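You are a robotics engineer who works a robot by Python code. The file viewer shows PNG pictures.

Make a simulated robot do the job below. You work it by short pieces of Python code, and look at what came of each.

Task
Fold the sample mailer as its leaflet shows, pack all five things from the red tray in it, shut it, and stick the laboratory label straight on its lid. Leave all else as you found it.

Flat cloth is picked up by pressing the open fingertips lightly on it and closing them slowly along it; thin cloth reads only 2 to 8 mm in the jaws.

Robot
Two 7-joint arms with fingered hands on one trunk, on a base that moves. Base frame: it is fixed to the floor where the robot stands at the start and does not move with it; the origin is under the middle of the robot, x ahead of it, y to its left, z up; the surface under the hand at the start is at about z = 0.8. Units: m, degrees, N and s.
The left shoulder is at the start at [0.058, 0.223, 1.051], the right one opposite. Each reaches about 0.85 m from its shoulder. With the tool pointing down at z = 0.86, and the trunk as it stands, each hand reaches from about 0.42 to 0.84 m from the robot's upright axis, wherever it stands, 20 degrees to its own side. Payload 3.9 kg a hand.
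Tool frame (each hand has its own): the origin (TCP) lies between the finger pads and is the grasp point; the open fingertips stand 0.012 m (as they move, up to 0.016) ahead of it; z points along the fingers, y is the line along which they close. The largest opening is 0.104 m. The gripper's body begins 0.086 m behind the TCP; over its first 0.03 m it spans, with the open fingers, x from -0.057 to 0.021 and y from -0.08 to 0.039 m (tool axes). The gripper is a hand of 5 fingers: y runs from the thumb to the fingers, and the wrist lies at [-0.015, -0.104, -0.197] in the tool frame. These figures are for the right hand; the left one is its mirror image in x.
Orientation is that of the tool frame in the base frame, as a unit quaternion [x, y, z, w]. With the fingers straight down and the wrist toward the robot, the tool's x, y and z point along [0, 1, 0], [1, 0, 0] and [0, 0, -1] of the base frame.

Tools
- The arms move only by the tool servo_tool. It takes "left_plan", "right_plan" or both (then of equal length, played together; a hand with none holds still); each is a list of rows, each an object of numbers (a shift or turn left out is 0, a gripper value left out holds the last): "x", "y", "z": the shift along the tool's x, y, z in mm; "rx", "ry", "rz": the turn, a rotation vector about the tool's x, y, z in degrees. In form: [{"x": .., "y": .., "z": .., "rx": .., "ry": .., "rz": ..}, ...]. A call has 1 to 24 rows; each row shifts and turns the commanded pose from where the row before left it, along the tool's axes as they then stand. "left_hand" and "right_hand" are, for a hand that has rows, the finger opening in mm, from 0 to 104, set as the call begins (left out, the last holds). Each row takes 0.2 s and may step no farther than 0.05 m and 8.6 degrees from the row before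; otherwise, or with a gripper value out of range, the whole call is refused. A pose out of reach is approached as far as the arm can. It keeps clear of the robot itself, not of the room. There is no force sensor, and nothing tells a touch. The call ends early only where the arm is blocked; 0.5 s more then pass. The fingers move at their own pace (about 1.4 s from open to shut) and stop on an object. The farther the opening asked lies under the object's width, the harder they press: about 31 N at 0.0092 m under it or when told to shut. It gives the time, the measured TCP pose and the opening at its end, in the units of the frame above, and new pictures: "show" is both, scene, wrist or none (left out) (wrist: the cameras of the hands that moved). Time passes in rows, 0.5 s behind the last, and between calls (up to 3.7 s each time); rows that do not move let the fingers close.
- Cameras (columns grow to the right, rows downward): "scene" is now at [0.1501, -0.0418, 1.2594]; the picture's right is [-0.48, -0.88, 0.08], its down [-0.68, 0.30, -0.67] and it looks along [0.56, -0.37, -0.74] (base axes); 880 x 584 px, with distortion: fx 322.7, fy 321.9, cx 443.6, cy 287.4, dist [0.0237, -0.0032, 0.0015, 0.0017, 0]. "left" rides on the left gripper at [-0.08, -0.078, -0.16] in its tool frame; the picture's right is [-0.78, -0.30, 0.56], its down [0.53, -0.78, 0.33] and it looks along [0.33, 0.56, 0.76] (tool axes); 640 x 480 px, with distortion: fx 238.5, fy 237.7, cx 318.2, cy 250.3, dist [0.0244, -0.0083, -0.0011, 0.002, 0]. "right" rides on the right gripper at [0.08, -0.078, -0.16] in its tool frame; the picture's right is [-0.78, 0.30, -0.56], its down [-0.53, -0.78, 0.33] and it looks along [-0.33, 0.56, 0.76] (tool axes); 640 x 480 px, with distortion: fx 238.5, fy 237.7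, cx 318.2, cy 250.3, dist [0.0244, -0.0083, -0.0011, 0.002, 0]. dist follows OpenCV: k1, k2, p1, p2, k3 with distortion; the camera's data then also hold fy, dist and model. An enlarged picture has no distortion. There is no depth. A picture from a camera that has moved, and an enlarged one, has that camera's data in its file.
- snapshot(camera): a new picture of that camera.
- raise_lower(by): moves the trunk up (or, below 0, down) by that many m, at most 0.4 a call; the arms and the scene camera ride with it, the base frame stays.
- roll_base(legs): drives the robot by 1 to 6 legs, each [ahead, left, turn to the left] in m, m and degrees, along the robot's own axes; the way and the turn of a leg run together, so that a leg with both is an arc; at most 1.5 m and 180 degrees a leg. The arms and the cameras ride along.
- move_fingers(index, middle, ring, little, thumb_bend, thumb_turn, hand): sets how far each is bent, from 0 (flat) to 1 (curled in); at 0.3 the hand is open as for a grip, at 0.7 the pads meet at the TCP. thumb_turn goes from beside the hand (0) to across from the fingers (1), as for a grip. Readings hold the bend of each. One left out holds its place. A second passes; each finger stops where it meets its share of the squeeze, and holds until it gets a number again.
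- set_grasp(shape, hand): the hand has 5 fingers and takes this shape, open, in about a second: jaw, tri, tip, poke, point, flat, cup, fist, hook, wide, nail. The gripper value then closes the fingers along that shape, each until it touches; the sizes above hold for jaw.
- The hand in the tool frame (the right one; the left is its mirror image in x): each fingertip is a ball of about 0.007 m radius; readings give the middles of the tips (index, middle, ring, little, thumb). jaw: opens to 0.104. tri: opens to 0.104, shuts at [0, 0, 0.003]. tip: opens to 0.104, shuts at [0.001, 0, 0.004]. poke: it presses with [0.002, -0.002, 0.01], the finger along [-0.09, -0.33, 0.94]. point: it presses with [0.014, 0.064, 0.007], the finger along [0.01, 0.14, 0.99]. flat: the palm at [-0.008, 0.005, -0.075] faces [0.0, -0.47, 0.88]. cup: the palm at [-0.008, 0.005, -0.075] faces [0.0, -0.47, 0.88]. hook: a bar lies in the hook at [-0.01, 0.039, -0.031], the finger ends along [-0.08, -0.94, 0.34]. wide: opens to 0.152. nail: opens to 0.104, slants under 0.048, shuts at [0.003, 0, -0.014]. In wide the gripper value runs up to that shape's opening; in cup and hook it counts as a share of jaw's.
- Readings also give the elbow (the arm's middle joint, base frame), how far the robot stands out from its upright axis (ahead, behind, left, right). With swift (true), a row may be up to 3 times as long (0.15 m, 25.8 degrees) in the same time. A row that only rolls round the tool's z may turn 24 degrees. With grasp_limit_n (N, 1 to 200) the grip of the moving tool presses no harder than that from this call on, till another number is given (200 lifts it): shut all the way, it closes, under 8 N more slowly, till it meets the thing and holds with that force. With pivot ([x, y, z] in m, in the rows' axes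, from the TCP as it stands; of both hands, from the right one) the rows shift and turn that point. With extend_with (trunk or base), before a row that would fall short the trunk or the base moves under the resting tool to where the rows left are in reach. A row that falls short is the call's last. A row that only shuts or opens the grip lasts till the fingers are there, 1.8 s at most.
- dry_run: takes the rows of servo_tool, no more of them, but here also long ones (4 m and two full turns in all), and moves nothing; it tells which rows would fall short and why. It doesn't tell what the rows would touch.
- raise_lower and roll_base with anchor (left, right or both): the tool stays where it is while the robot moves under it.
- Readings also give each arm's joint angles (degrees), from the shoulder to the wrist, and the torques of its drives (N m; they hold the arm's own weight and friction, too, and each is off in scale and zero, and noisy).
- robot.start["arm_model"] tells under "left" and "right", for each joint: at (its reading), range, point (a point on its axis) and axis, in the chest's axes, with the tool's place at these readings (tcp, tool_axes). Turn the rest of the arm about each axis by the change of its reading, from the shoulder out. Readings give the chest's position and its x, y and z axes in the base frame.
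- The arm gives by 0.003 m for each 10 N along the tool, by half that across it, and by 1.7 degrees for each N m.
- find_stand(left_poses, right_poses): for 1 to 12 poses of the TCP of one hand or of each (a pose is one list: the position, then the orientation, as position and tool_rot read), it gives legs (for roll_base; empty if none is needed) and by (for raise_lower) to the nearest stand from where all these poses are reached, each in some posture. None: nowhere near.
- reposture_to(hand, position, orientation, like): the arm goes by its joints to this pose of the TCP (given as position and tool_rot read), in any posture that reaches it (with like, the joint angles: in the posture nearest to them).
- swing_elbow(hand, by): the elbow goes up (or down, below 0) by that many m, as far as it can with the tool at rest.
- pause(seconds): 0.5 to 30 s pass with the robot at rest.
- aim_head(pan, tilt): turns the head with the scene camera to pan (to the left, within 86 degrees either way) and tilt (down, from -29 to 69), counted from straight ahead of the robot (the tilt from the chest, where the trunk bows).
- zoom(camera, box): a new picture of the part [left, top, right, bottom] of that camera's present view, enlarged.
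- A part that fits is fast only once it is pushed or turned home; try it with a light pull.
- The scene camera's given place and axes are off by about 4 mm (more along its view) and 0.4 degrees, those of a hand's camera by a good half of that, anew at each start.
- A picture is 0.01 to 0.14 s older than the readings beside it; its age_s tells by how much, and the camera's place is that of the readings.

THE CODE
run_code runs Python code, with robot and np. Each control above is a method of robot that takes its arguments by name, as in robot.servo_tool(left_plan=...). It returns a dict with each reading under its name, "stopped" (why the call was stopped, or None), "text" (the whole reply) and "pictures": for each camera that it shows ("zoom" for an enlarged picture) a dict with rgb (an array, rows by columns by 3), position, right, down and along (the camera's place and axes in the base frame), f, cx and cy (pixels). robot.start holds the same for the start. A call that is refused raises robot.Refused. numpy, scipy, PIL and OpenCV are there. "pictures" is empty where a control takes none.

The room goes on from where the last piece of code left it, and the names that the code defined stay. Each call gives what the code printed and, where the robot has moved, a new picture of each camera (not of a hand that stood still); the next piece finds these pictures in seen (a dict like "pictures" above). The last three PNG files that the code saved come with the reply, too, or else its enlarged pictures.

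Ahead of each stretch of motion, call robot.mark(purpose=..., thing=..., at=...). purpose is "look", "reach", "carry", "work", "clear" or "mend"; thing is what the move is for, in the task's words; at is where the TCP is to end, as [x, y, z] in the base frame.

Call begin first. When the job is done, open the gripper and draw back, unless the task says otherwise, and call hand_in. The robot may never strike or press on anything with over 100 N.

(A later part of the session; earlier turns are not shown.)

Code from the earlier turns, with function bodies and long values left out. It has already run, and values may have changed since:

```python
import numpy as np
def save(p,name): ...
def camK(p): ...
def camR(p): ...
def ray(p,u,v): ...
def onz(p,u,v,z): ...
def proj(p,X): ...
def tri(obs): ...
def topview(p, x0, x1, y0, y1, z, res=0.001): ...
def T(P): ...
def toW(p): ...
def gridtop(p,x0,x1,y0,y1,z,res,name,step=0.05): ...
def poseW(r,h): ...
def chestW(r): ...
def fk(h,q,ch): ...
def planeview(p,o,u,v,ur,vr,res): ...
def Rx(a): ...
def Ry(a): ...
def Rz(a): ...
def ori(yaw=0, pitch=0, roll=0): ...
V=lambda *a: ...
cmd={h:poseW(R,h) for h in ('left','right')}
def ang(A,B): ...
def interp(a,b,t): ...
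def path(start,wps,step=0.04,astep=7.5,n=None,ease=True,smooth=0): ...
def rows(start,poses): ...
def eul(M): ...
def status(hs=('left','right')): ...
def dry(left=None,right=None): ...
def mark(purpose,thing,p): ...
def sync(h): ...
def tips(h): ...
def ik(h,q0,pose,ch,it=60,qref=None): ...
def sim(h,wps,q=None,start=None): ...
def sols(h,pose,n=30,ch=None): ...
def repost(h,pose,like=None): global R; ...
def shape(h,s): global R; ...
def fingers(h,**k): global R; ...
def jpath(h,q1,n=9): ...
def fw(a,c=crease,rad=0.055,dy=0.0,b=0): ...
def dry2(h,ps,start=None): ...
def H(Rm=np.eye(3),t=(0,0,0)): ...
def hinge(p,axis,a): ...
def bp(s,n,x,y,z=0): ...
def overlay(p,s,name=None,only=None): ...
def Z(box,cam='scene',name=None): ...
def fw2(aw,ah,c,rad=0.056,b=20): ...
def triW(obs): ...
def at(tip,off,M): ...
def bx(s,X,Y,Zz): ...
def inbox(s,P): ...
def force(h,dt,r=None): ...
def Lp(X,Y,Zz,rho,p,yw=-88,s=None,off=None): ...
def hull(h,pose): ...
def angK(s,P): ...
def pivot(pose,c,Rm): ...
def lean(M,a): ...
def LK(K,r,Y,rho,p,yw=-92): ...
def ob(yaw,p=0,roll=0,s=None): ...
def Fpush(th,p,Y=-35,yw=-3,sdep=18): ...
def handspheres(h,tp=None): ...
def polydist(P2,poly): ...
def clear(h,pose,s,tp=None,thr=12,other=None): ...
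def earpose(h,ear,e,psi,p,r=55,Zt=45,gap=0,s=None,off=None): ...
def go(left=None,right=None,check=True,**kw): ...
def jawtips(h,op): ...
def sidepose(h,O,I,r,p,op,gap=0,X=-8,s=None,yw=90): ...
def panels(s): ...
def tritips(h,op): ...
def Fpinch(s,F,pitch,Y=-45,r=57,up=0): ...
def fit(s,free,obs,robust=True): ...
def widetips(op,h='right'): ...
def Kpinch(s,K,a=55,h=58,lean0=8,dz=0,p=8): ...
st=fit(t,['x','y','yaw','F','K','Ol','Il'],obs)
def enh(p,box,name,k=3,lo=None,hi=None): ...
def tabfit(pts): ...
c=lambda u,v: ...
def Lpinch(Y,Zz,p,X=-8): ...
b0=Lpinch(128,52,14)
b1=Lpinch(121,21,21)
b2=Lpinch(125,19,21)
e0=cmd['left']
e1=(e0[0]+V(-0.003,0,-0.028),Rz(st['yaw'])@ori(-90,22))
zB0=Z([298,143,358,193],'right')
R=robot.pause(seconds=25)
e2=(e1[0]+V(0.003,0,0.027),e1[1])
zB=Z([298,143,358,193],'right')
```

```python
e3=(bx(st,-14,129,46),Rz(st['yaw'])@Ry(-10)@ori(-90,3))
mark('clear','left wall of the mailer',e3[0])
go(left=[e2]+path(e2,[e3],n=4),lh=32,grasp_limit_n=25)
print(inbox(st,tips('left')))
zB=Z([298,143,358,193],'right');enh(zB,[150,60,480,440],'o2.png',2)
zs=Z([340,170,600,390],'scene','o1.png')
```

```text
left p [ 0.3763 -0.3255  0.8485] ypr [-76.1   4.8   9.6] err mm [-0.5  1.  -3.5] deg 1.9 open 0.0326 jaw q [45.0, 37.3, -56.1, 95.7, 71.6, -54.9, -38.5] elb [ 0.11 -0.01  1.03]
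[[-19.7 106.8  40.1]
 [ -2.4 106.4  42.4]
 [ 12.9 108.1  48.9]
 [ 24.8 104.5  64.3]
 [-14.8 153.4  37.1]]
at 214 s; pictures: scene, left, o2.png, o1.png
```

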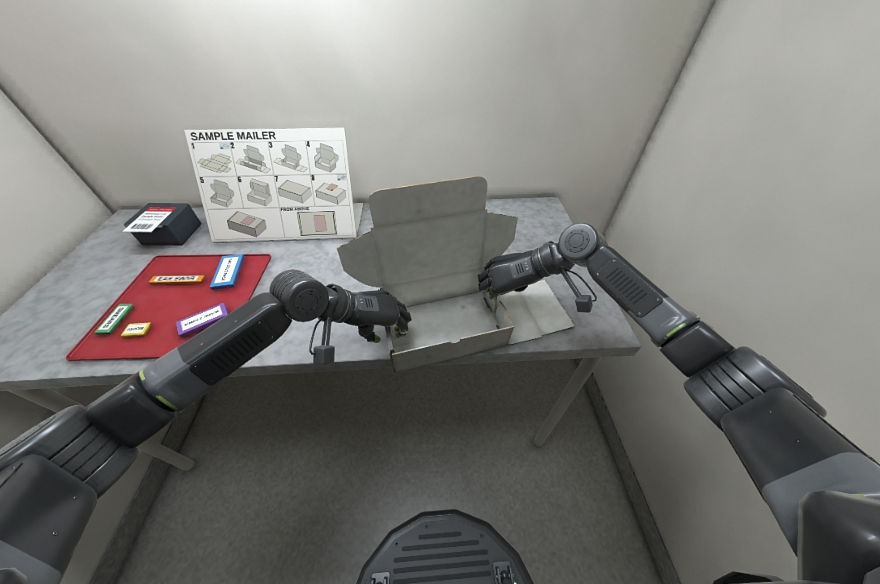

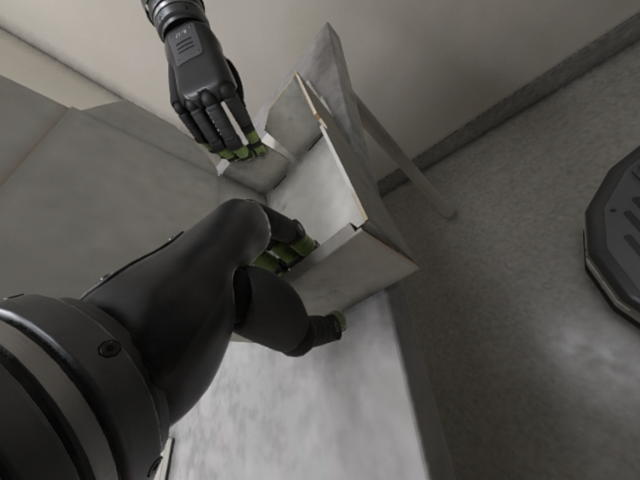

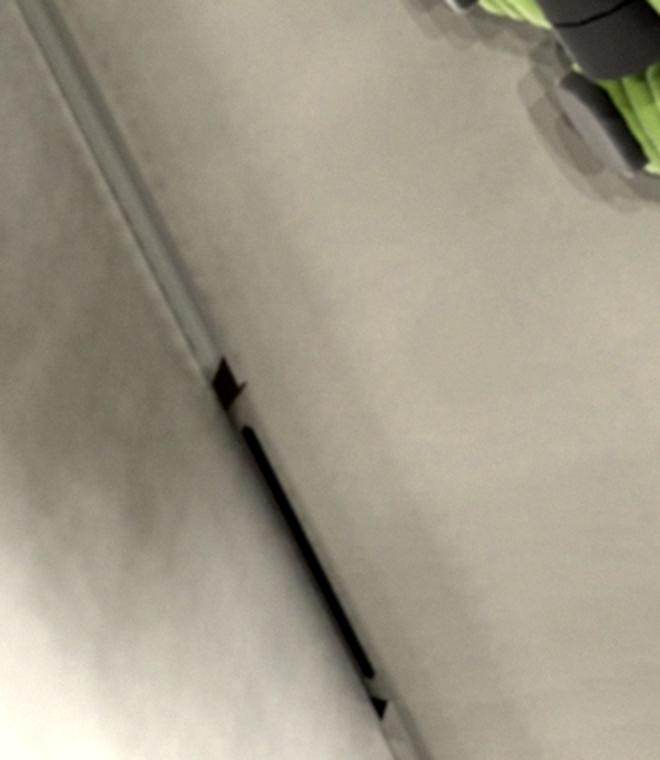

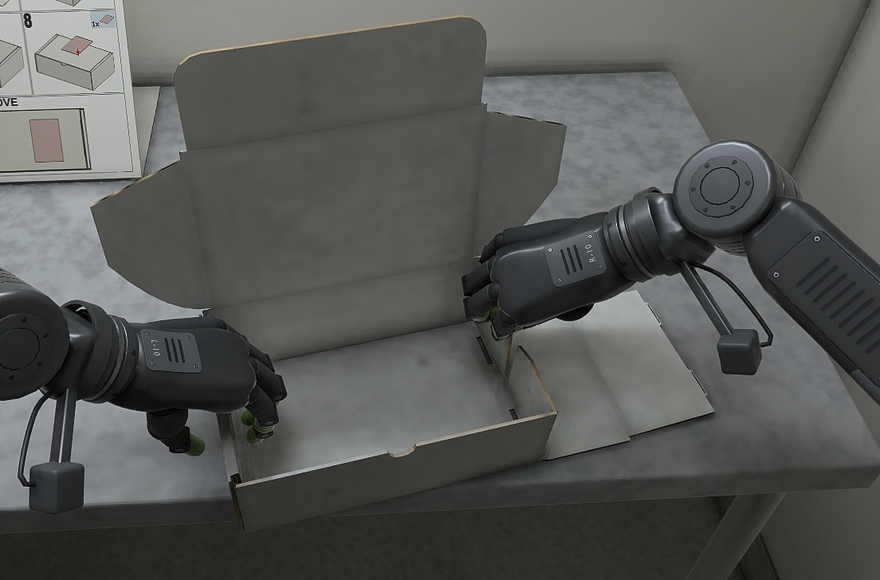

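```python
c=lambda u,v:(150+u/2,60+v/2)
tabfit([(zB,'sBi',*c(212,385)),(zB,'sBo',*c(224,356)),(zB,'sBe',*c(382,718)),(zB,'rBi',*c(245,383)),(zB,'cBi',*c(247,428)),(zB,'cBo',*c(371,677)),(zB,'rBo',*c(405,705))])
obs=[(zs,'F',-162.5,125,236,485),(zs,'F',-162.5,-125,557,412),(zs,'F',-82.5,125,245,531),(zs,'F',-82.5,-125,544,459),
(zs,'L',322.5,117.5,180,152),(zs,'L',322.5,-117.5,487,104),(zs,'fr',292.7,-188.7,566,125),(zs,'fl',292.7,188.7,90,207),(zs,'Ir',-75.7,-294.7,715,413),(zs,'Ol',-82.7,209.2,230,480)]
t=dict(st);t.update(Il=180,dl=-10)
st=fit(t,['x','y','yaw','F','K','Ol'],obs)
overlay(zs,st,'o1.png');print(inbox(st,tips('left')))
z3=Z([375,310,435,380],'scene','o3.png')
```

```text
{'x': np.float64(0.432), 'y': np.float64(-0.446), 'yaw': np.float64(14.157), 'Yface': np.float64(119.475), 'h': np.float64(2.708), 'xi': np.float64(26.8), 'xo': np.float64(61.402), 'ri': np.float64(27.441), 'ro': np.float64(60.704), 'ci': np.float64(31.242), 'co': np.float64(57.018), 'hc': np.float64(1.043)} [ 0.5  0.2 -0.  -0.4 -0.4  0.2 -0.1  0.3 -0.3 -0.1  0.2 -0.4  0.3  0.2
 -0.   0.3 -0.3]
{'x': 0.4242, 'y': -0.4516, 'z': 0.8055, 'yaw': 11.4, 'pit': 0, 'F': 85.7, 'K': 86.9, 'L': 0, 'Ol': 89.1, 'Or': 0, 'rol': 0, 'eKl': 89.9, 'fl': 0, 'eFr': 89.9, 'eKr': 88.7, 'eFl': 94.8, 'Il': 180, 'dl': -10} res [[1, 0], [0, 0], [2, 1], [-5, 3], [2, 2], [-1, 2], [-1, 0], [1, -4], [-1, 0], [0, -2]]
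[[-26.8 109.7  40.1]
 [ -9.5 109.7  42.4]
 [  5.7 111.9  48.9]
 [ 17.8 108.6  64.3]
 [-23.2 156.4  37.1]]
at 214 s; pictures: o1.png, o3.png
```

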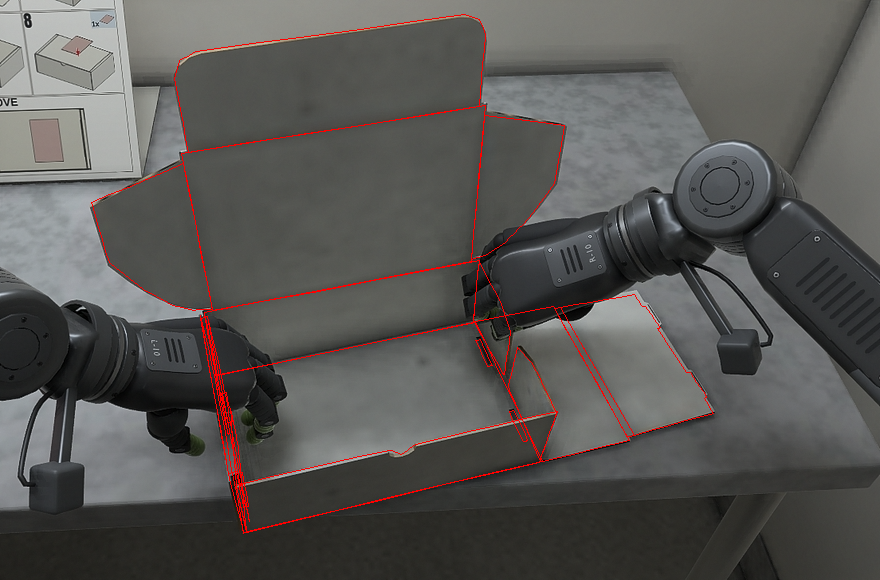

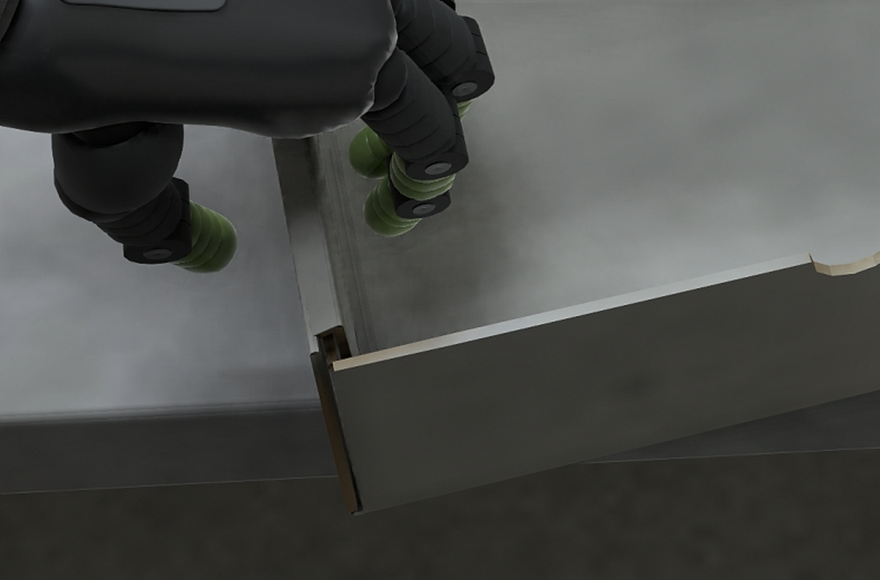

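```python
stroke=[(0,0,105,52,12),(0,0,66,52,12),(12,0,66,52,4),(30,5,64,52,0),(50,10,63,50,0),(70,15,62,48,0),(88,20,62,45,0)]
for yw,x,y in ((-22,0.39,-0.45),(-26,0.395,-0.45),(-30,0.40,-0.45)):
    t=dict(st);t.update(yaw=yw,x=x,y=y,eFr=90,eKr=90,K=82);print('==',yw,x)
    for O,I,r,p,g in stroke:
        ps,u=sidepose('right',O,I,r,p,100,gap=g,X=-30,s=t)
        print((O,I),np.round(ps[0],3),clear('right',ps,u,jawtips('right',100),thr=15))
t=dict(st);t.update(yaw=-26,x=0.395,y=-0.45)
sim('right',[(V(0.40,-0.70,0.96),ori(80,25))]+[sidepose('right',O,I,r,p,100,gap=g,X=-30,s=t)[0] for O,I,r,p,g in stroke]+[sidepose('right',90,90,59,20,68,X=-20,s=t)[0],(bx(t,-8,-124,15),Rz(t['yaw'])@ori(90,22))])
sim('left',[(bx(t,-20,124,44),Rz(t['yaw'])@Ry(-10)@ori(-90,0))])
```

```text
== -22 0.39
(0, 0) [ 0.226 -0.77   0.743] 
(0, 0) [ 0.24  -0.734  0.743] Ir:mid -0
(12, 0) [ 0.241 -0.733  0.784] Ir:mid -3
(30, 5) [ 0.248 -0.715  0.838] Ir:ring -1
(50, 10) [ 0.262 -0.68   0.883] Ir:mid 0
(70, 15) [ 0.281 -0.634  0.91 ] Ir:mid 0
(88, 20) [ 0.3   -0.587  0.918] Ir:mid 0
== -26 0.395
(0, 0) [ 0.209 -0.758  0.743] 
(0, 0) [ 0.226 -0.723  0.743] Ir:mid -0
(12, 0) [ 0.226 -0.722  0.784] Ir:mid -3
(30, 5) [ 0.235 -0.704  0.838] Ir:ring -1
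(50, 10) [ 0.251 -0.671  0.883] Ir:mid 0
(70, 15) [ 0.273 -0.626  0.91 ] Ir:mid 0
(88, 20) [ 0.295 -0.58   0.918] Ir:mid 0
== -30 0.4
(0, 0) [ 0.193 -0.744  0.743] 
(0, 0) [ 0.212 -0.71   0.743] Ir:mid -0
(12, 0) [ 0.213 -0.71   0.784] Ir:mid -3
(30, 5) [ 0.223 -0.692  0.838] Ir:ring -1
(50, 10) [ 0.241 -0.66   0.883] Ir:mid 0
(70, 15) [ 0.266 -0.617  0.91 ] Ir:mid 0
(88, 20) [ 0.291 -0.573  0.918] Ir:mid 0
[ 0.4  -0.7   0.96] [80. 25.  0.] q [ 45  49 -31  70 116 -82 -76] err 0 0 elb [ 0.08 -0.88  1.06] wr [ 0.38 -0.88  1.09]
[ 0.209 -0.758  0.743] [64. 52.  0.] q [  -6   36    6   56  132  -91 -120] err 0 0 elb [-0.09 -0.83  0.95] wr [ 0.13 -0.96  0.78]
[ 0.226 -0.723  0.743] [64. 52.  0.] q [  -5   33    6   61  128  -86 -117] err 0 0 elb [-0.09 -0.82  0.93] wr [ 0.14 -0.93  0.78]
[ 0.226 -0.722  0.784] [64. 52.  0.] q [ -10   33   11   72  127  -84 -109] err 0 0 elb [-0.12 -0.82  0.94] wr [ 0.14 -0.93  0.82]
[ 0.235 -0.704  0.838] [64. 52.  0.] q [-13  33  15  86 126 -79 -99] err 0 0 elb [-0.13 -0.82  0.94] wr [ 0.15 -0.91  0.88]
[ 0.251 -0.671  0.883] [64. 50.  0.] q [-13  34  14  98 122 -71 -89] err 0 0 elb [-0.13 -0.83  0.94] wr [ 0.17 -0.87  0.93]
[ 0.273 -0.626  0.91 ] [64. 48.  0.] q [ -9  34   8 105 116 -63 -79] err 0 0 elb [-0.11 -0.83  0.94] wr [ 0.19 -0.83  0.96]
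[ 0.295 -0.58   0.918] [64. 45.  0.] q [ -3  34   0 108 107 -57 -70] err 0 0 elb [-0.08 -0.82  0.94] wr [ 0.22 -0.78  0.98]
[ 0.329 -0.533  0.89 ] [64. 20.  0.] q [ 19  38 -24 109  75 -59 -36] err 0 0 elb [ 0.01 -0.83  0.96] wr [ 0.27 -0.69  1.04]
[ 0.333 -0.558  0.821] [64. 22.  0.] q [ 13  37 -22  99  83 -53 -54] err 0 0 elb [-0.01 -0.83  0.95] wr [ 0.27 -0.72  0.96]
[ 0.431 -0.33   0.85 ] [-116.   -0.   10.] q [ 61  21 -60  58  94 -79 -94] err 0 0 elb [ 0.19 -0.09  1.06] wr [ 0.46 -0.23  1.05]
at 214 s; pictures: none, as the robot has not moved
```

```python
tg=dict(st);tg.update(yaw=-15,x=0.385,y=-0.45,eFr=90,eKr=90,K=83)
for O,I,r,p,g in stroke:
    ps,u=sidepose('right',O,I,r,p,100,gap=g,X=-42,s=tg);print((O,I),np.round(ps[0],3),clear('right',ps,u,jawtips('right',100),thr=15))
def Lhold(s,X=-20,Zz=45): return (bx(s,X,125,Zz),Rz(s['yaw'])@Ry(-8)@ori(-90,-1))
g0=Lhold(st);g1=Lhold(tg)
p0=cmd['right'];r1=(p0[0]+V(-0.012,-0.012,0.062),p0[1])
pre=sidepose('right',0,0,112,52,100,gap=-55,X=-42,s=tg)[0];print(np.round(pre[0],3))
r2=(V(0.38,-0.69,0.93),ori(88,30,-10))
sim('right',[r1,r2,pre])
PR=[p0,p0]+path(p0,[r1,r2,pre],step=0.035,smooth=1)
PL=[g0]*6+path(g0,[g1],n=len(PR)-6)
print(len(PR))
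mark('carry','mailer (turn it so that the right flap overhangs)',g1[0])
go(left=PL,right=PR,lh=0,rh=100,grasp_limit_n=20)
zs=Z([340,170,660,420],'scene','o1.png')
```

```text
(0, 0) [ 0.249 -0.785  0.743] 
(0, 0) [ 0.259 -0.747  0.743] Ir:mid -2
(12, 0) [ 0.26  -0.746  0.784] Ir:mid -5
(30, 5) [ 0.265 -0.727  0.838] Ir:mid -1
(50, 10) [ 0.274 -0.691  0.883] Ir:mid 0
(70, 15) [ 0.287 -0.642  0.91 ] Ir:mid 0
(88, 20) [ 0.3   -0.594  0.918] Ir:mid 0
[ 0.247 -0.791  0.81 ]
[ 0.453 -0.577  0.931] [100.9   5.8 -27.7] q [ 51  38 -42  80  93 -69 -89] err 0 0 elb [ 0.13 -0.83  1.05] wr [ 0.41 -0.71  1.1 ]
[ 0.38 -0.69  0.93] [ 88.  30. -10.] q [ 38  49 -29  71 122 -83 -94] err 0 0 elb [ 0.06 -0.88  1.04] wr [ 0.37 -0.88  1.05]
[ 0.247 -0.791  0.81 ] [75. 52.  0.] q [  10   45   -6   48  135 -101 -115] err 0 0 elb [-0.03 -0.87  0.98] wr [ 0.21 -1.01  0.85]
15
left p [ 0.3971 -0.3233  0.8478] ypr [-104.     1.     8.6] err mm [-0.9  0.8 -3.2] deg 2.2 open 0.0066 jaw q [54.2, 29.2, -58.2, 75.4, 90.2, -71.7, -75.6] elb [ 0.16 -0.05  1.05]
right p [ 0.2493 -0.7927  0.8122] ypr [75.2 51.8  0.3] err mm [ 1.9 -1.2  2. ] deg 0.4 open 0.1029 wide q [10.8, 49.1, -15.5, 49.0, 143.4, -97.5, -117.0] elb [-0.03 -0.88  1.  ]
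at 218 s; pictures: scene, right, left, o1.png
```

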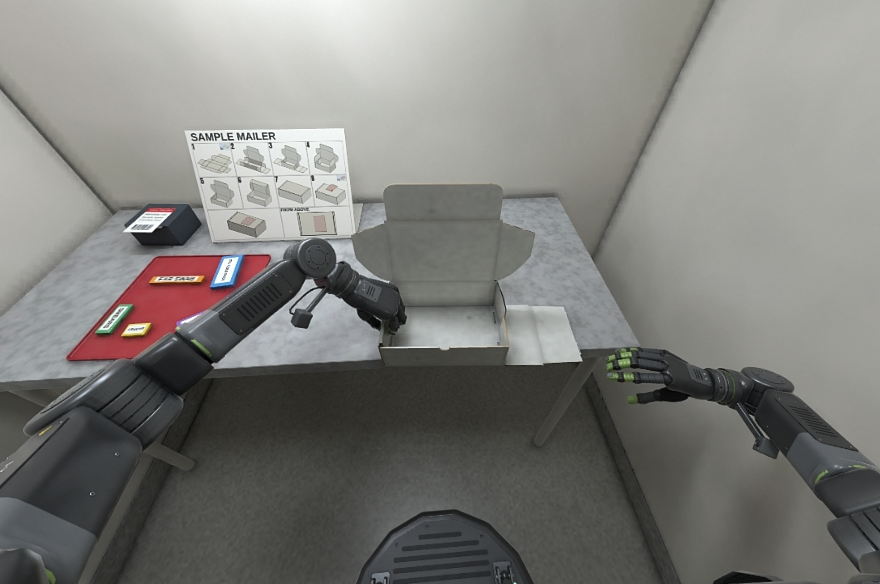

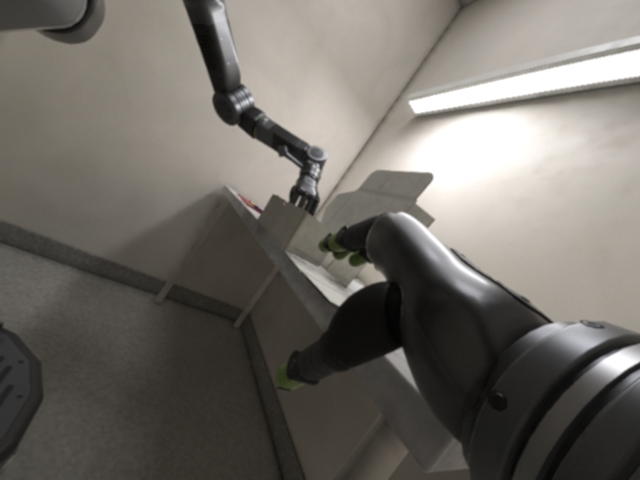

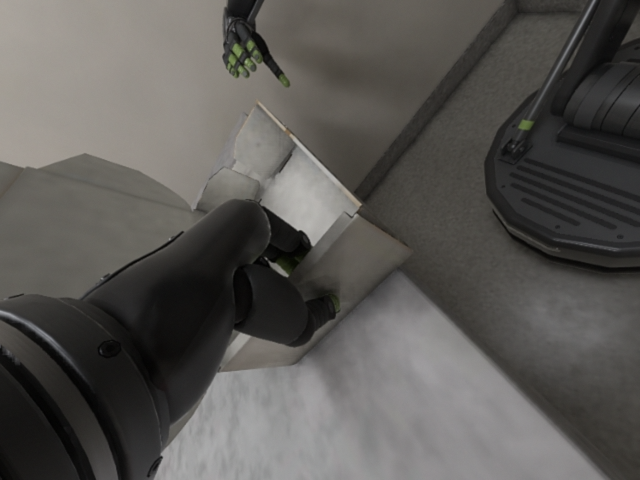

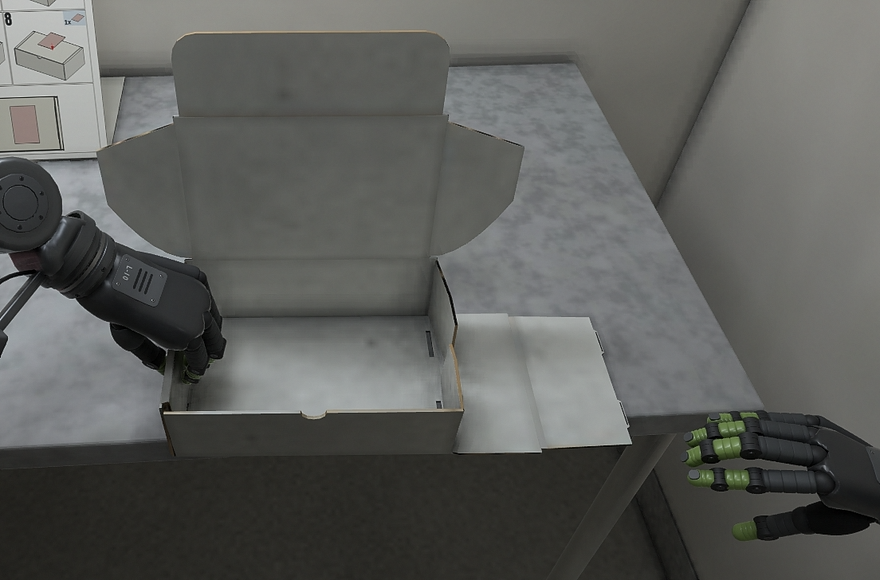

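```python
obs=[(zs,'F',-162.5,125,166,413),(zs,'F',-162.5,-125,463,410),(zs,'F',-82.5,125,177,457),(zs,'F',-82.5,-125,454,453),
(zs,'L',322.5,117.5,173,117),(zs,'L',322.5,-117.5,448,115),(zs,'fr',292.7,-188.7,524,147),(zs,'fl',292.7,188.7,96,152),(zs,'Ir',-75.7,-294.7,631,444),(zs,'Ir',75.7,-294.7,589,318),(zs,'Or',-82.7,-209.2,541,453),
(zs,'eKr',157.5,-177,451,296),(zs,'eKr',145,-201.5,457,323),(zs,'eFr',-145,-201.5,452,345),(zs,'eFr',-157.5,-177,456,360)]
t=dict(st);t.update(yaw=-3,x=0.4,y=-0.45)
st=fit(t,['x','y','yaw','F','K','eKr','eFr'],obs)
overlay(zs,st,'o1.png');print(inbox(st,tips('left')),R['left_fingertips'])
zl=Z([180,90,330,220],'left','o2.png')
```

```text
{'x': 0.4081, 'y': -0.4526, 'z': 0.8055, 'yaw': -2.9, 'pit': 0, 'F': 86.9, 'K': 84.6, 'L': 0, 'Ol': 89.1, 'Or': 0, 'rol': 0, 'eKl': 89.9, 'fl': 0, 'eFr': 88.0, 'eKr': 82.0, 'eFl': 94.8, 'Il': 180, 'dl': -10} res [[-2, 0], [1, -1], [0, 0], [-4, 0], [0, 1], [0, 0], [1, -2], [0, -3], [1, 0], [-1, 0], [1, -1], [0, 1], [0, 1], [0, 0], [0, 0]]
[[-24.2 121.   36.8]
 [ -8.1 120.7  40.6]
 [  7.6 120.5  47.6]
 [ 20.3 115.   59.3]
 [-16.2 139.6  39.1]] [[-0.0058, 0.0087, 0.0043], [0.0105, 0.0059, 0.0029], [0.0268, 0.0032, -0.0017], [0.0419, 0.0063, -0.0112], [-0.0012, -0.0111, 0.0024]]
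at 218 s; pictures: o1.png, o2.png
```

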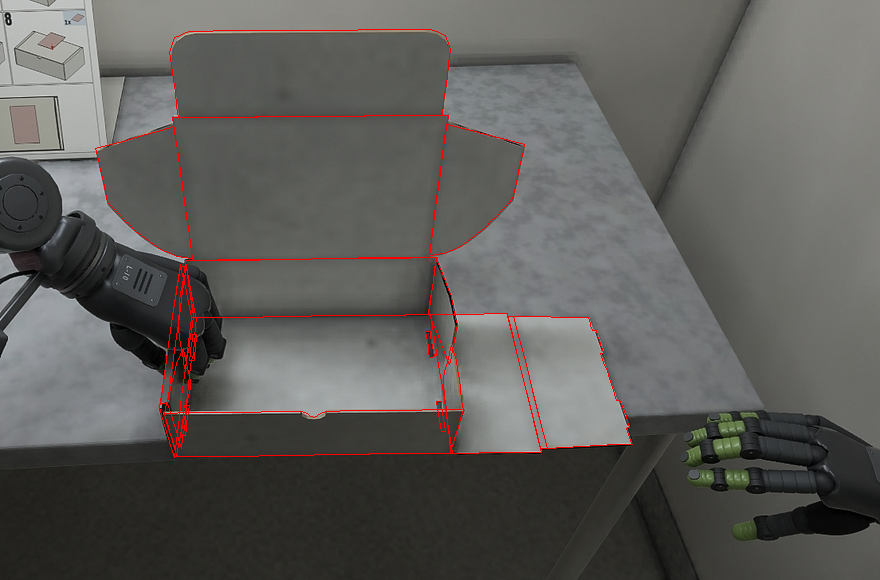

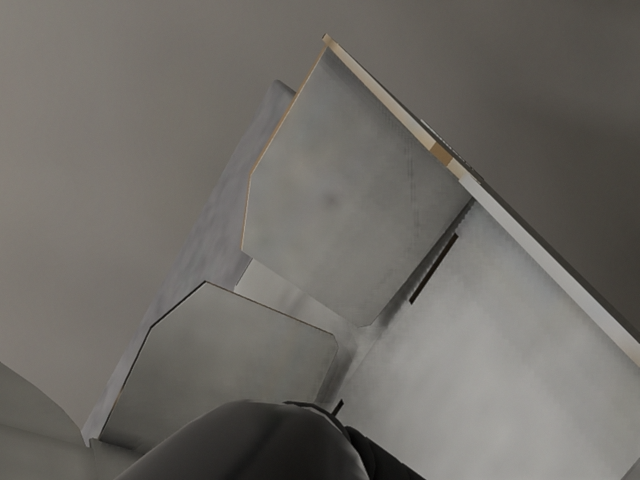

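```python
def fixb(s):
    s=dict(s);s['y']+=0.005;return s
p,M=cmd['left'];g2=(p+V(-0.003,0,0.001),Rz(-14)@M)
pm=poseW(R,'left')[0];stb=fixb(st);cen=V(stb['x'],stb['y'],0);rel=cen-V(pm[0],pm[1],0)
nc=V(pm[0]-0.003,pm[1],0)+Rz(-13)@rel;tg=dict(st);tg.update(x=nc[0],y=nc[1],yaw=st['yaw']-13);print(nc,tg['yaw'])
u0=sidepose('right',0,0,108,52,102,gap=14,X=-42,s=tg)[0]
mark('carry','mailer (turn it so that the right flap overhangs)',g2[0])
go(left=path(cmd['left'],[g2],n=4),right=path(cmd['right'],[u0],n=4))
zs=Z([340,170,660,420],'scene','o1.png')
```

```text
[ 0.37684889 -0.446891    0.        ] -15.9
left p [ 0.3945 -0.3223  0.8493] ypr [-117.9    0.7    8.9] err mm [-0.6  1.7 -2.7] deg 2.1 open 0.0056 jaw q [56.9, 25.7, -58.8, 68.4, 93.9, -80.3, -90.3] elb [ 0.17 -0.07  1.05]
right p [ 0.2363 -0.7803  0.7406] ypr [74.1 52.   0.4] err mm [1.5 2.7 0.1] deg 0.4 open 0.1029 wide q [18.7, 40.1, -18.9, 26.7, 135.8, -104.9, -129.1] elb [ 0.01 -0.85  0.97]
at 220 s; pictures: scene, right, left, o1.png
```

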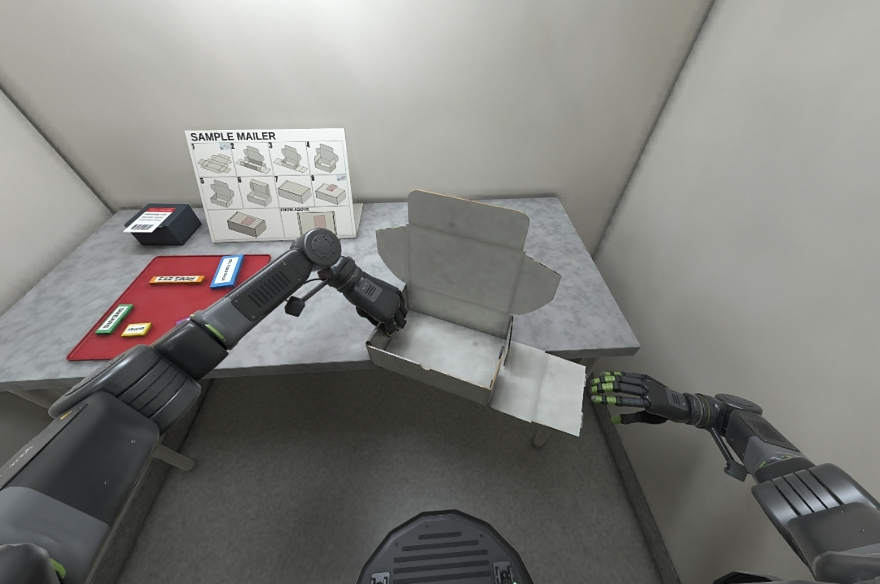

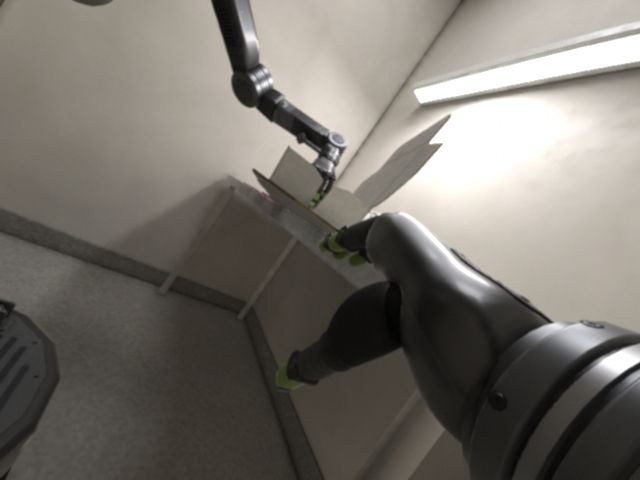

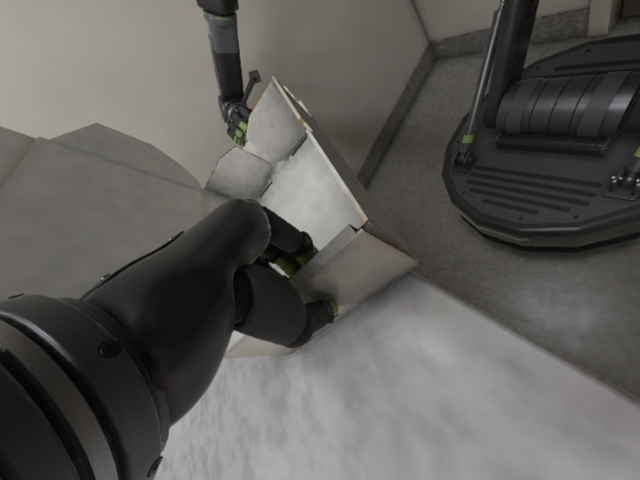

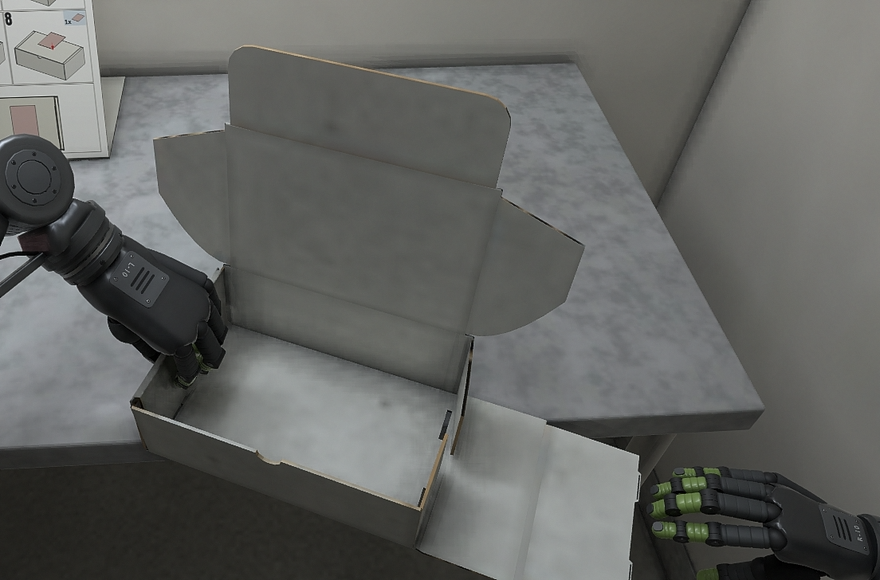

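```python
zs=Z([340,170,660,450],'scene','o1.png');print(zs['rgb'].shape)
```

```text
(580, 880, 3)
at 220 s; pictures: o1.png
```

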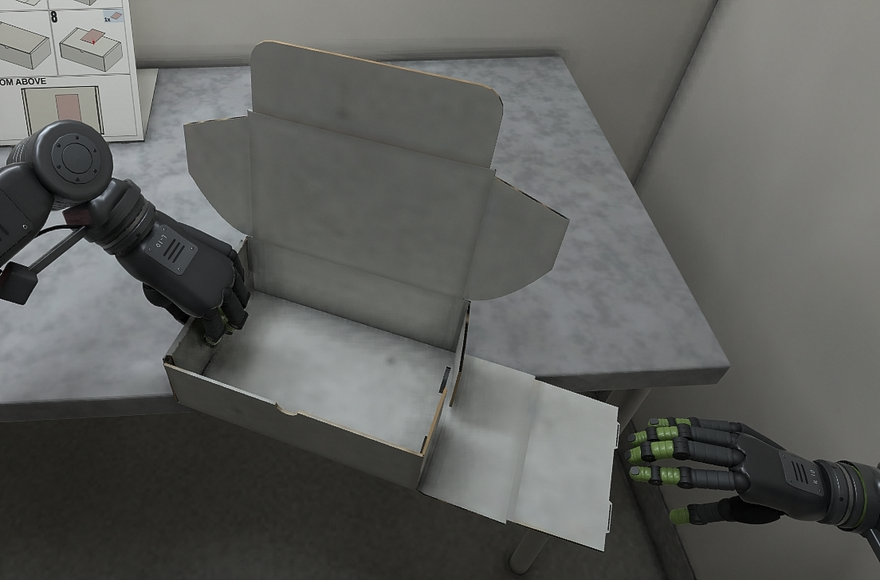

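```python
obs=[(zs,'F',-162.5,125,166,363),(zs,'F',-162.5,-125,421,456),(zs,'F',-82.5,125,180,404),(zs,'F',-82.5,-125,418,489),
(zs,'L',322.5,117.5,247,111),(zs,'L',322.5,-117.5,496,170),(zs,'fr',292.7,-188.7,569,220),(zs,'fl',292.7,188.7,183,124),(zs,'Ir',-75.7,-294.7,604,551),(zs,'Ir',75.7,-294.7,617,407),(zs,'Or',-82.7,-209.2,505,523),(zs,'Or',82.7,-209.2,535,376)]
t=dict(st);t.update(yaw=-24,x=0.365,y=-0.445)
st=fit(t,['x','y','yaw','F','K','Or'],obs)
sb=fixb(st);print(inbox(sb,tips('left'))[[0,4]],inbox(sb,tips('right')))
W_=[]
for O,I,r,p,g in [(0,0,68,52,12),(12,0,66,52,4),(30,5,64,52,0),(50,10,63,50,0),(70,15,62,48,0),(87,24,61,45,0)]:
    ps,u=sidepose('right',O,I,r,p,102,gap=g,X=-30,s=sb);W_.append(ps);print((O,I),np.round(ps[0],3),clear('right',ps,u,jawtips('right',102),thr=15,other=poseW(R,'left')))
sim('right',W_)
overlay(seen['right'],sb,'o2.png',only=['Ir','Or','F','K'])
```

```text
{'x': 0.3617, 'y': -0.4461, 'z': 0.8055, 'yaw': -24.9, 'pit': 0, 'F': 86.8, 'K': 84.8, 'L': 0, 'Ol': 89.1, 'Or': -0.3, 'rol': 0, 'eKl': 89.9, 'fl': 0, 'eFr': 88.0, 'eKr': 82.0, 'eFl': 94.8, 'Il': 180, 'dl': -10} res [[-1, 1], [2, -1], [1, -1], [-2, 1], [-1, 1], [-1, 1], [1, -1], [0, -2], [0, 0], [1, 0], [0, 0], [0, 0]]
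[[-28.3 116.   38.6]
 [-18.2 134.2  41.2]] [[  17.6 -325.   -24.9]
 [  34.5 -321.2  -23.1]
 [  51.8 -320.4  -19.4]
 [  69.4 -333.6   -9.9]
 [  33.9 -394.4 -111.7]]
(0, 0) [ 0.197 -0.72   0.742] Ir:mid 1
(12, 0) [ 0.198 -0.717  0.783] Ir:mid -3
(30, 5) [ 0.206 -0.699  0.837] Ir:ring -1
(50, 10) [ 0.222 -0.665  0.882] Ir:mid 0
(70, 15) [ 0.243 -0.62   0.909] Ir:mid 0
(87, 24) [ 0.265 -0.573  0.915] Ir:mid 0
[ 0.197 -0.72   0.742] [65.1 52.   0. ] q [ -11   38   -2   65  138  -82 -122] err 0 0 elb [-0.12 -0.84  0.95] wr [ 0.12 -0.93  0.78]
[ 0.198 -0.717  0.783] [65.1 52.   0. ] q [ -16   37    7   76  134  -81 -114] err 0 0 elb [-0.14 -0.84  0.96] wr [ 0.12 -0.92  0.82]
[ 0.206 -0.699  0.837] [65.1 52.   0. ] q [ -19   36   13   89  131  -76 -103] err 0 0 elb [-0.16 -0.84  0.96] wr [ 0.13 -0.9   0.88]
[ 0.222 -0.665  0.882] [65.1 50.   0. ] q [-19  36  14 102 126 -69 -91] err 0 0 elb [-0.16 -0.83  0.96] wr [ 0.14 -0.87  0.93]
[ 0.243 -0.62   0.909] [65.1 48.   0. ] q [-15  36   9 110 119 -61 -82] err 0 0 elb [-0.14 -0.84  0.95] wr [ 0.17 -0.82  0.96]
[ 0.265 -0.573  0.915] [65.1 45.   0. ] q [ -8  37   0 113 109 -53 -72] err 0 0 elb [-0.11 -0.84  0.95] wr [ 0.19 -0.77  0.98]
at 220 s; pictures: o2.png
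```

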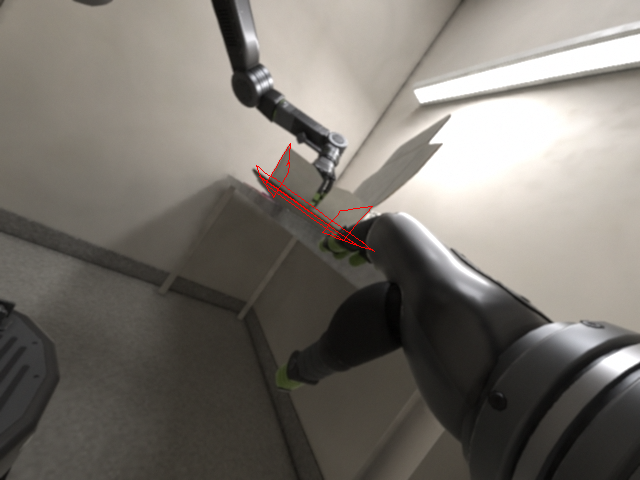

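```python
mark('work','right side wall of the mailer',W_[-1][0])
PR=path(cmd['right'],W_,step=0.03,smooth=1);print(len(PR))
go(right=PR)
zs=Z([340,170,660,450],'scene','o1.png')
zl=Z([180,40,380,230],'left','o2.png')
```

```text
13
right p [ 0.2652 -0.5712  0.9156] ypr [65.  44.9  0.1] err mm [0.3 1.4 0.2] deg 0.2 open 0.1009 wide q [-4.7, 52.7, -15.2, 113.3, 127.4, -37.7, -83.3] elb [-0.08 -0.9   1.01]
at 223 s; pictures: scene, right, o1.png, o2.png
```

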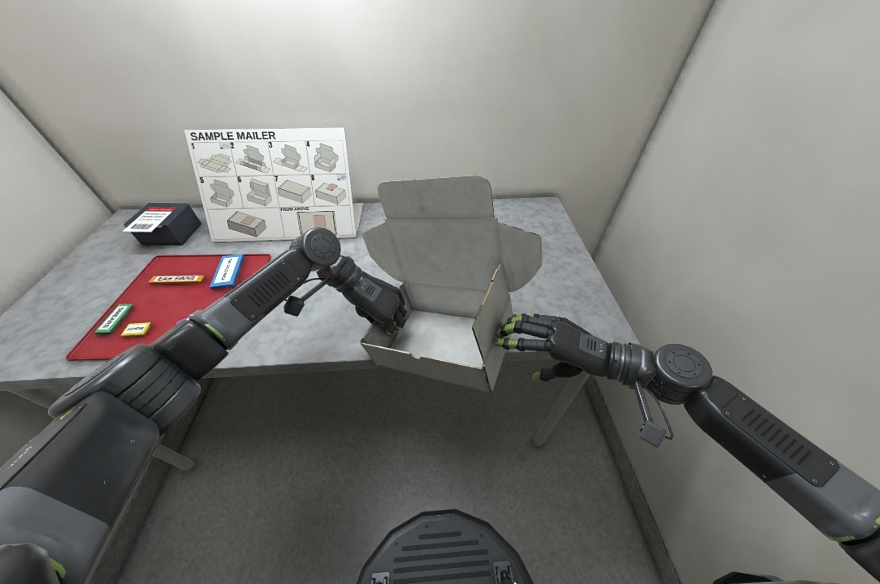

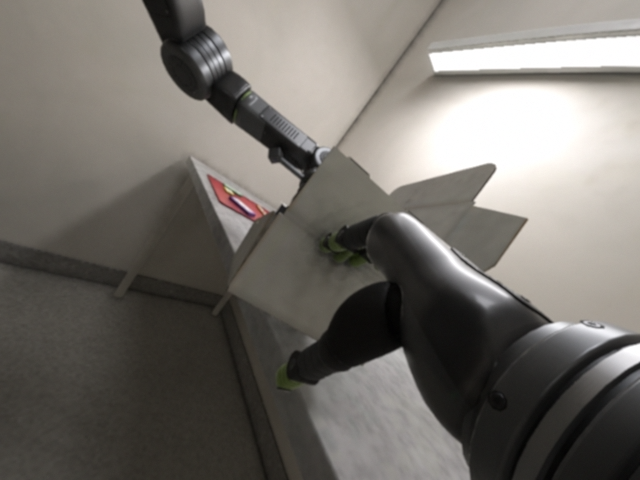

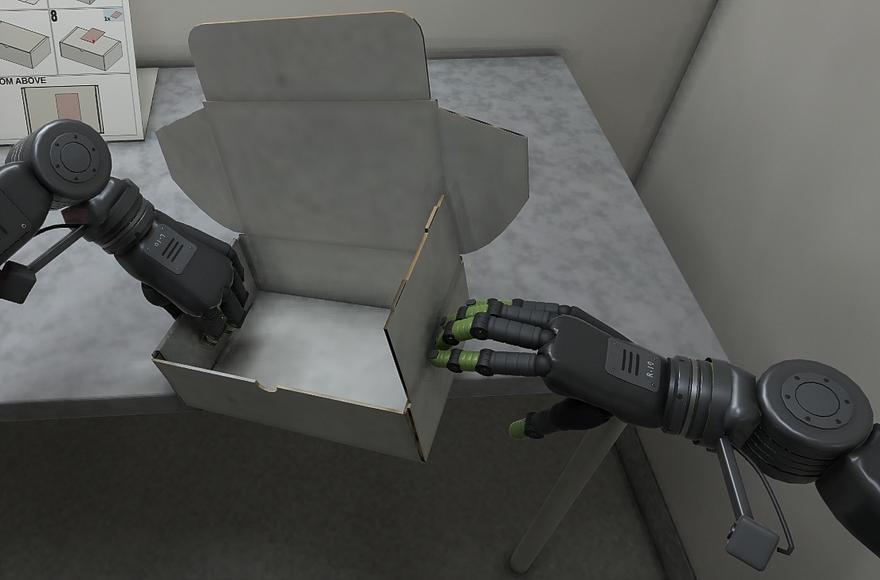

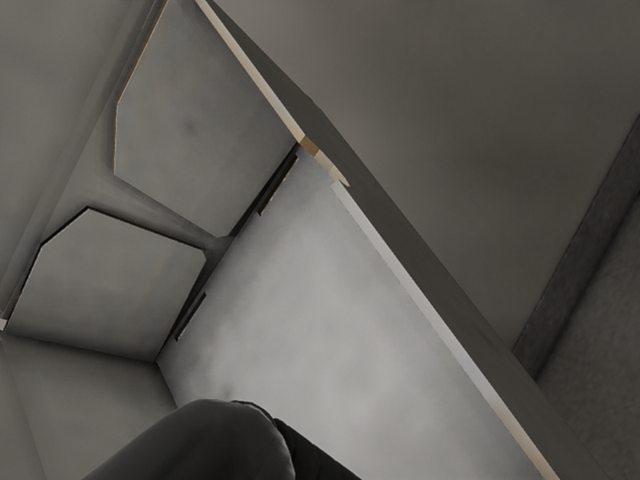

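```python
obs=[(zs,'F',-162.5,125,155,358),(zs,'F',-162.5,-125,405,413),(zs,'F',-82.5,125,186,404),(zs,'F',-82.5,-125,420,459),
(zs,'L',322.5,117.5,203,101),(zs,'L',322.5,-117.5,438,99),(zs,'fr',292.7,-188.7,528,138),(zs,'fl',292.7,188.7,155,131),(zs,'Ir',-75.7,-294.7,385,329),(zs,'Ir',75.7,-294.7,443,195),(zs,'Or',-82.7,-209.2,410,408),(zs,'Or',82.7,-209.2,463,257),(zs,'base',82.5,120,259,291)]
t=dict(st);t.update(yaw=-18,Or=85,Ir=15,rol=-8)
st=fit(t,['x','y','z','yaw','rol','pit','F','K','Or','Ir'],obs)
overlay(zs,st,'o1.png')
A=panels(fixb(st))['Ir'][0];print(np.round((np.linalg.inv(A)@np.c_[tips('right')*1000,np.ones(5)].T).T[:,:3]+V(0,215.5,0),1))
A=panels(fixb(st))['base'][0];print(np.round((np.linalg.inv(A)@np.c_[tips('left')*1000,np.ones(5)].T).T[:,:3],1))
```

```text
{'x': 0.3586, 'y': -0.449, 'z': 0.8376, 'yaw': -25.9, 'pit': 0.3, 'F': 87.2, 'K': 84.0, 'L': 0, 'Ol': 89.1, 'Or': 89.3, 'rol': -14.5, 'eKl': 89.9, 'fl': 0, 'eFr': 88.0, 'eKr': 82.0, 'eFl': 94.8, 'Il': 180, 'dl': -10, 'Ir': 5.9} res [[-1, 0], [0, -1], [0, 0], [1, 2], [0, 0], [0, 3], [-1, -1], [0, -4], [1, 0], [-1, 0], [0, 0], [-1, 5], [2, -2]]
[[-35.8   7.6  -9.8]
 [-18.8   6.9  -8.7]
 [ -1.3   1.9 -11.3]
 [ 14.1  -4.2 -28.6]
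 [-28.3 107.7 -60.1]]
[[-26.2 113.9  38. ]
 [ -9.3 112.7  40. ]
 [  7.2 113.9  46.6]
 [ 18.6 108.5  59.1]
 [-18.  133.5  42.6]]
at 223 s; pictures: o1.png
```

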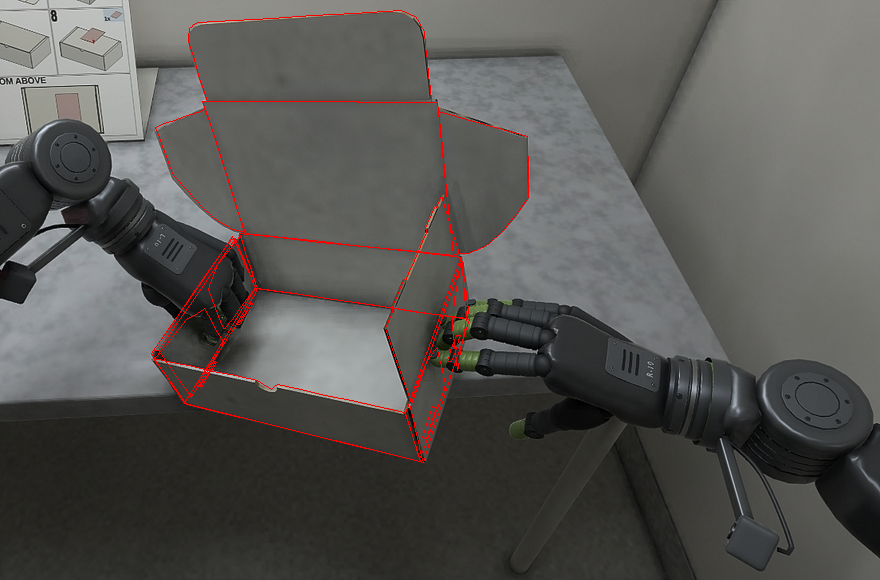

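```python
sb.update(yaw=-25.4)
bk=sidepose('right',72,6,60,46,102,X=-28,s=sb)[0]
pm,Mm=cmd['left'];lg=(pm,Rz(sb['yaw'])@Rx(6)@Rz(-sb['yaw'])@Mm);print(eul(Mm),eul(lg[1]))
mark('mend','right side wall of the mailer',bk[0])
go(right=path(cmd['right'],[bk],n=4),left=path(cmd['left'],[lg],n=4))
zs=Z([340,170,660,450],'scene','o1.png')
```

```text
[-119.   -1.    8.] [-119.8   -7.     7.6]
left p [ 0.3951 -0.3231  0.8497] ypr [-119.2   -5.4    8.4] err mm [ 0.1  1.  -2.3] deg 1.9 open 0.0057 jaw q [58.5, 25.5, -61.4, 71.7, 88.9, -80.1, -85.9] elb [ 0.18 -0.07  1.06]
right p [ 0.2388 -0.6238  0.9087] ypr [64.9 45.7  0.5] err mm [-1.9  0.9  1. ] deg 0.7 open 0.1003 wide q [-17.6, 53.2, -1.3, 111.2, 135.0, -46.6, -91.4] elb [-0.13 -0.9   1.02]
at 225 s; pictures: scene, right, left, o1.png
```

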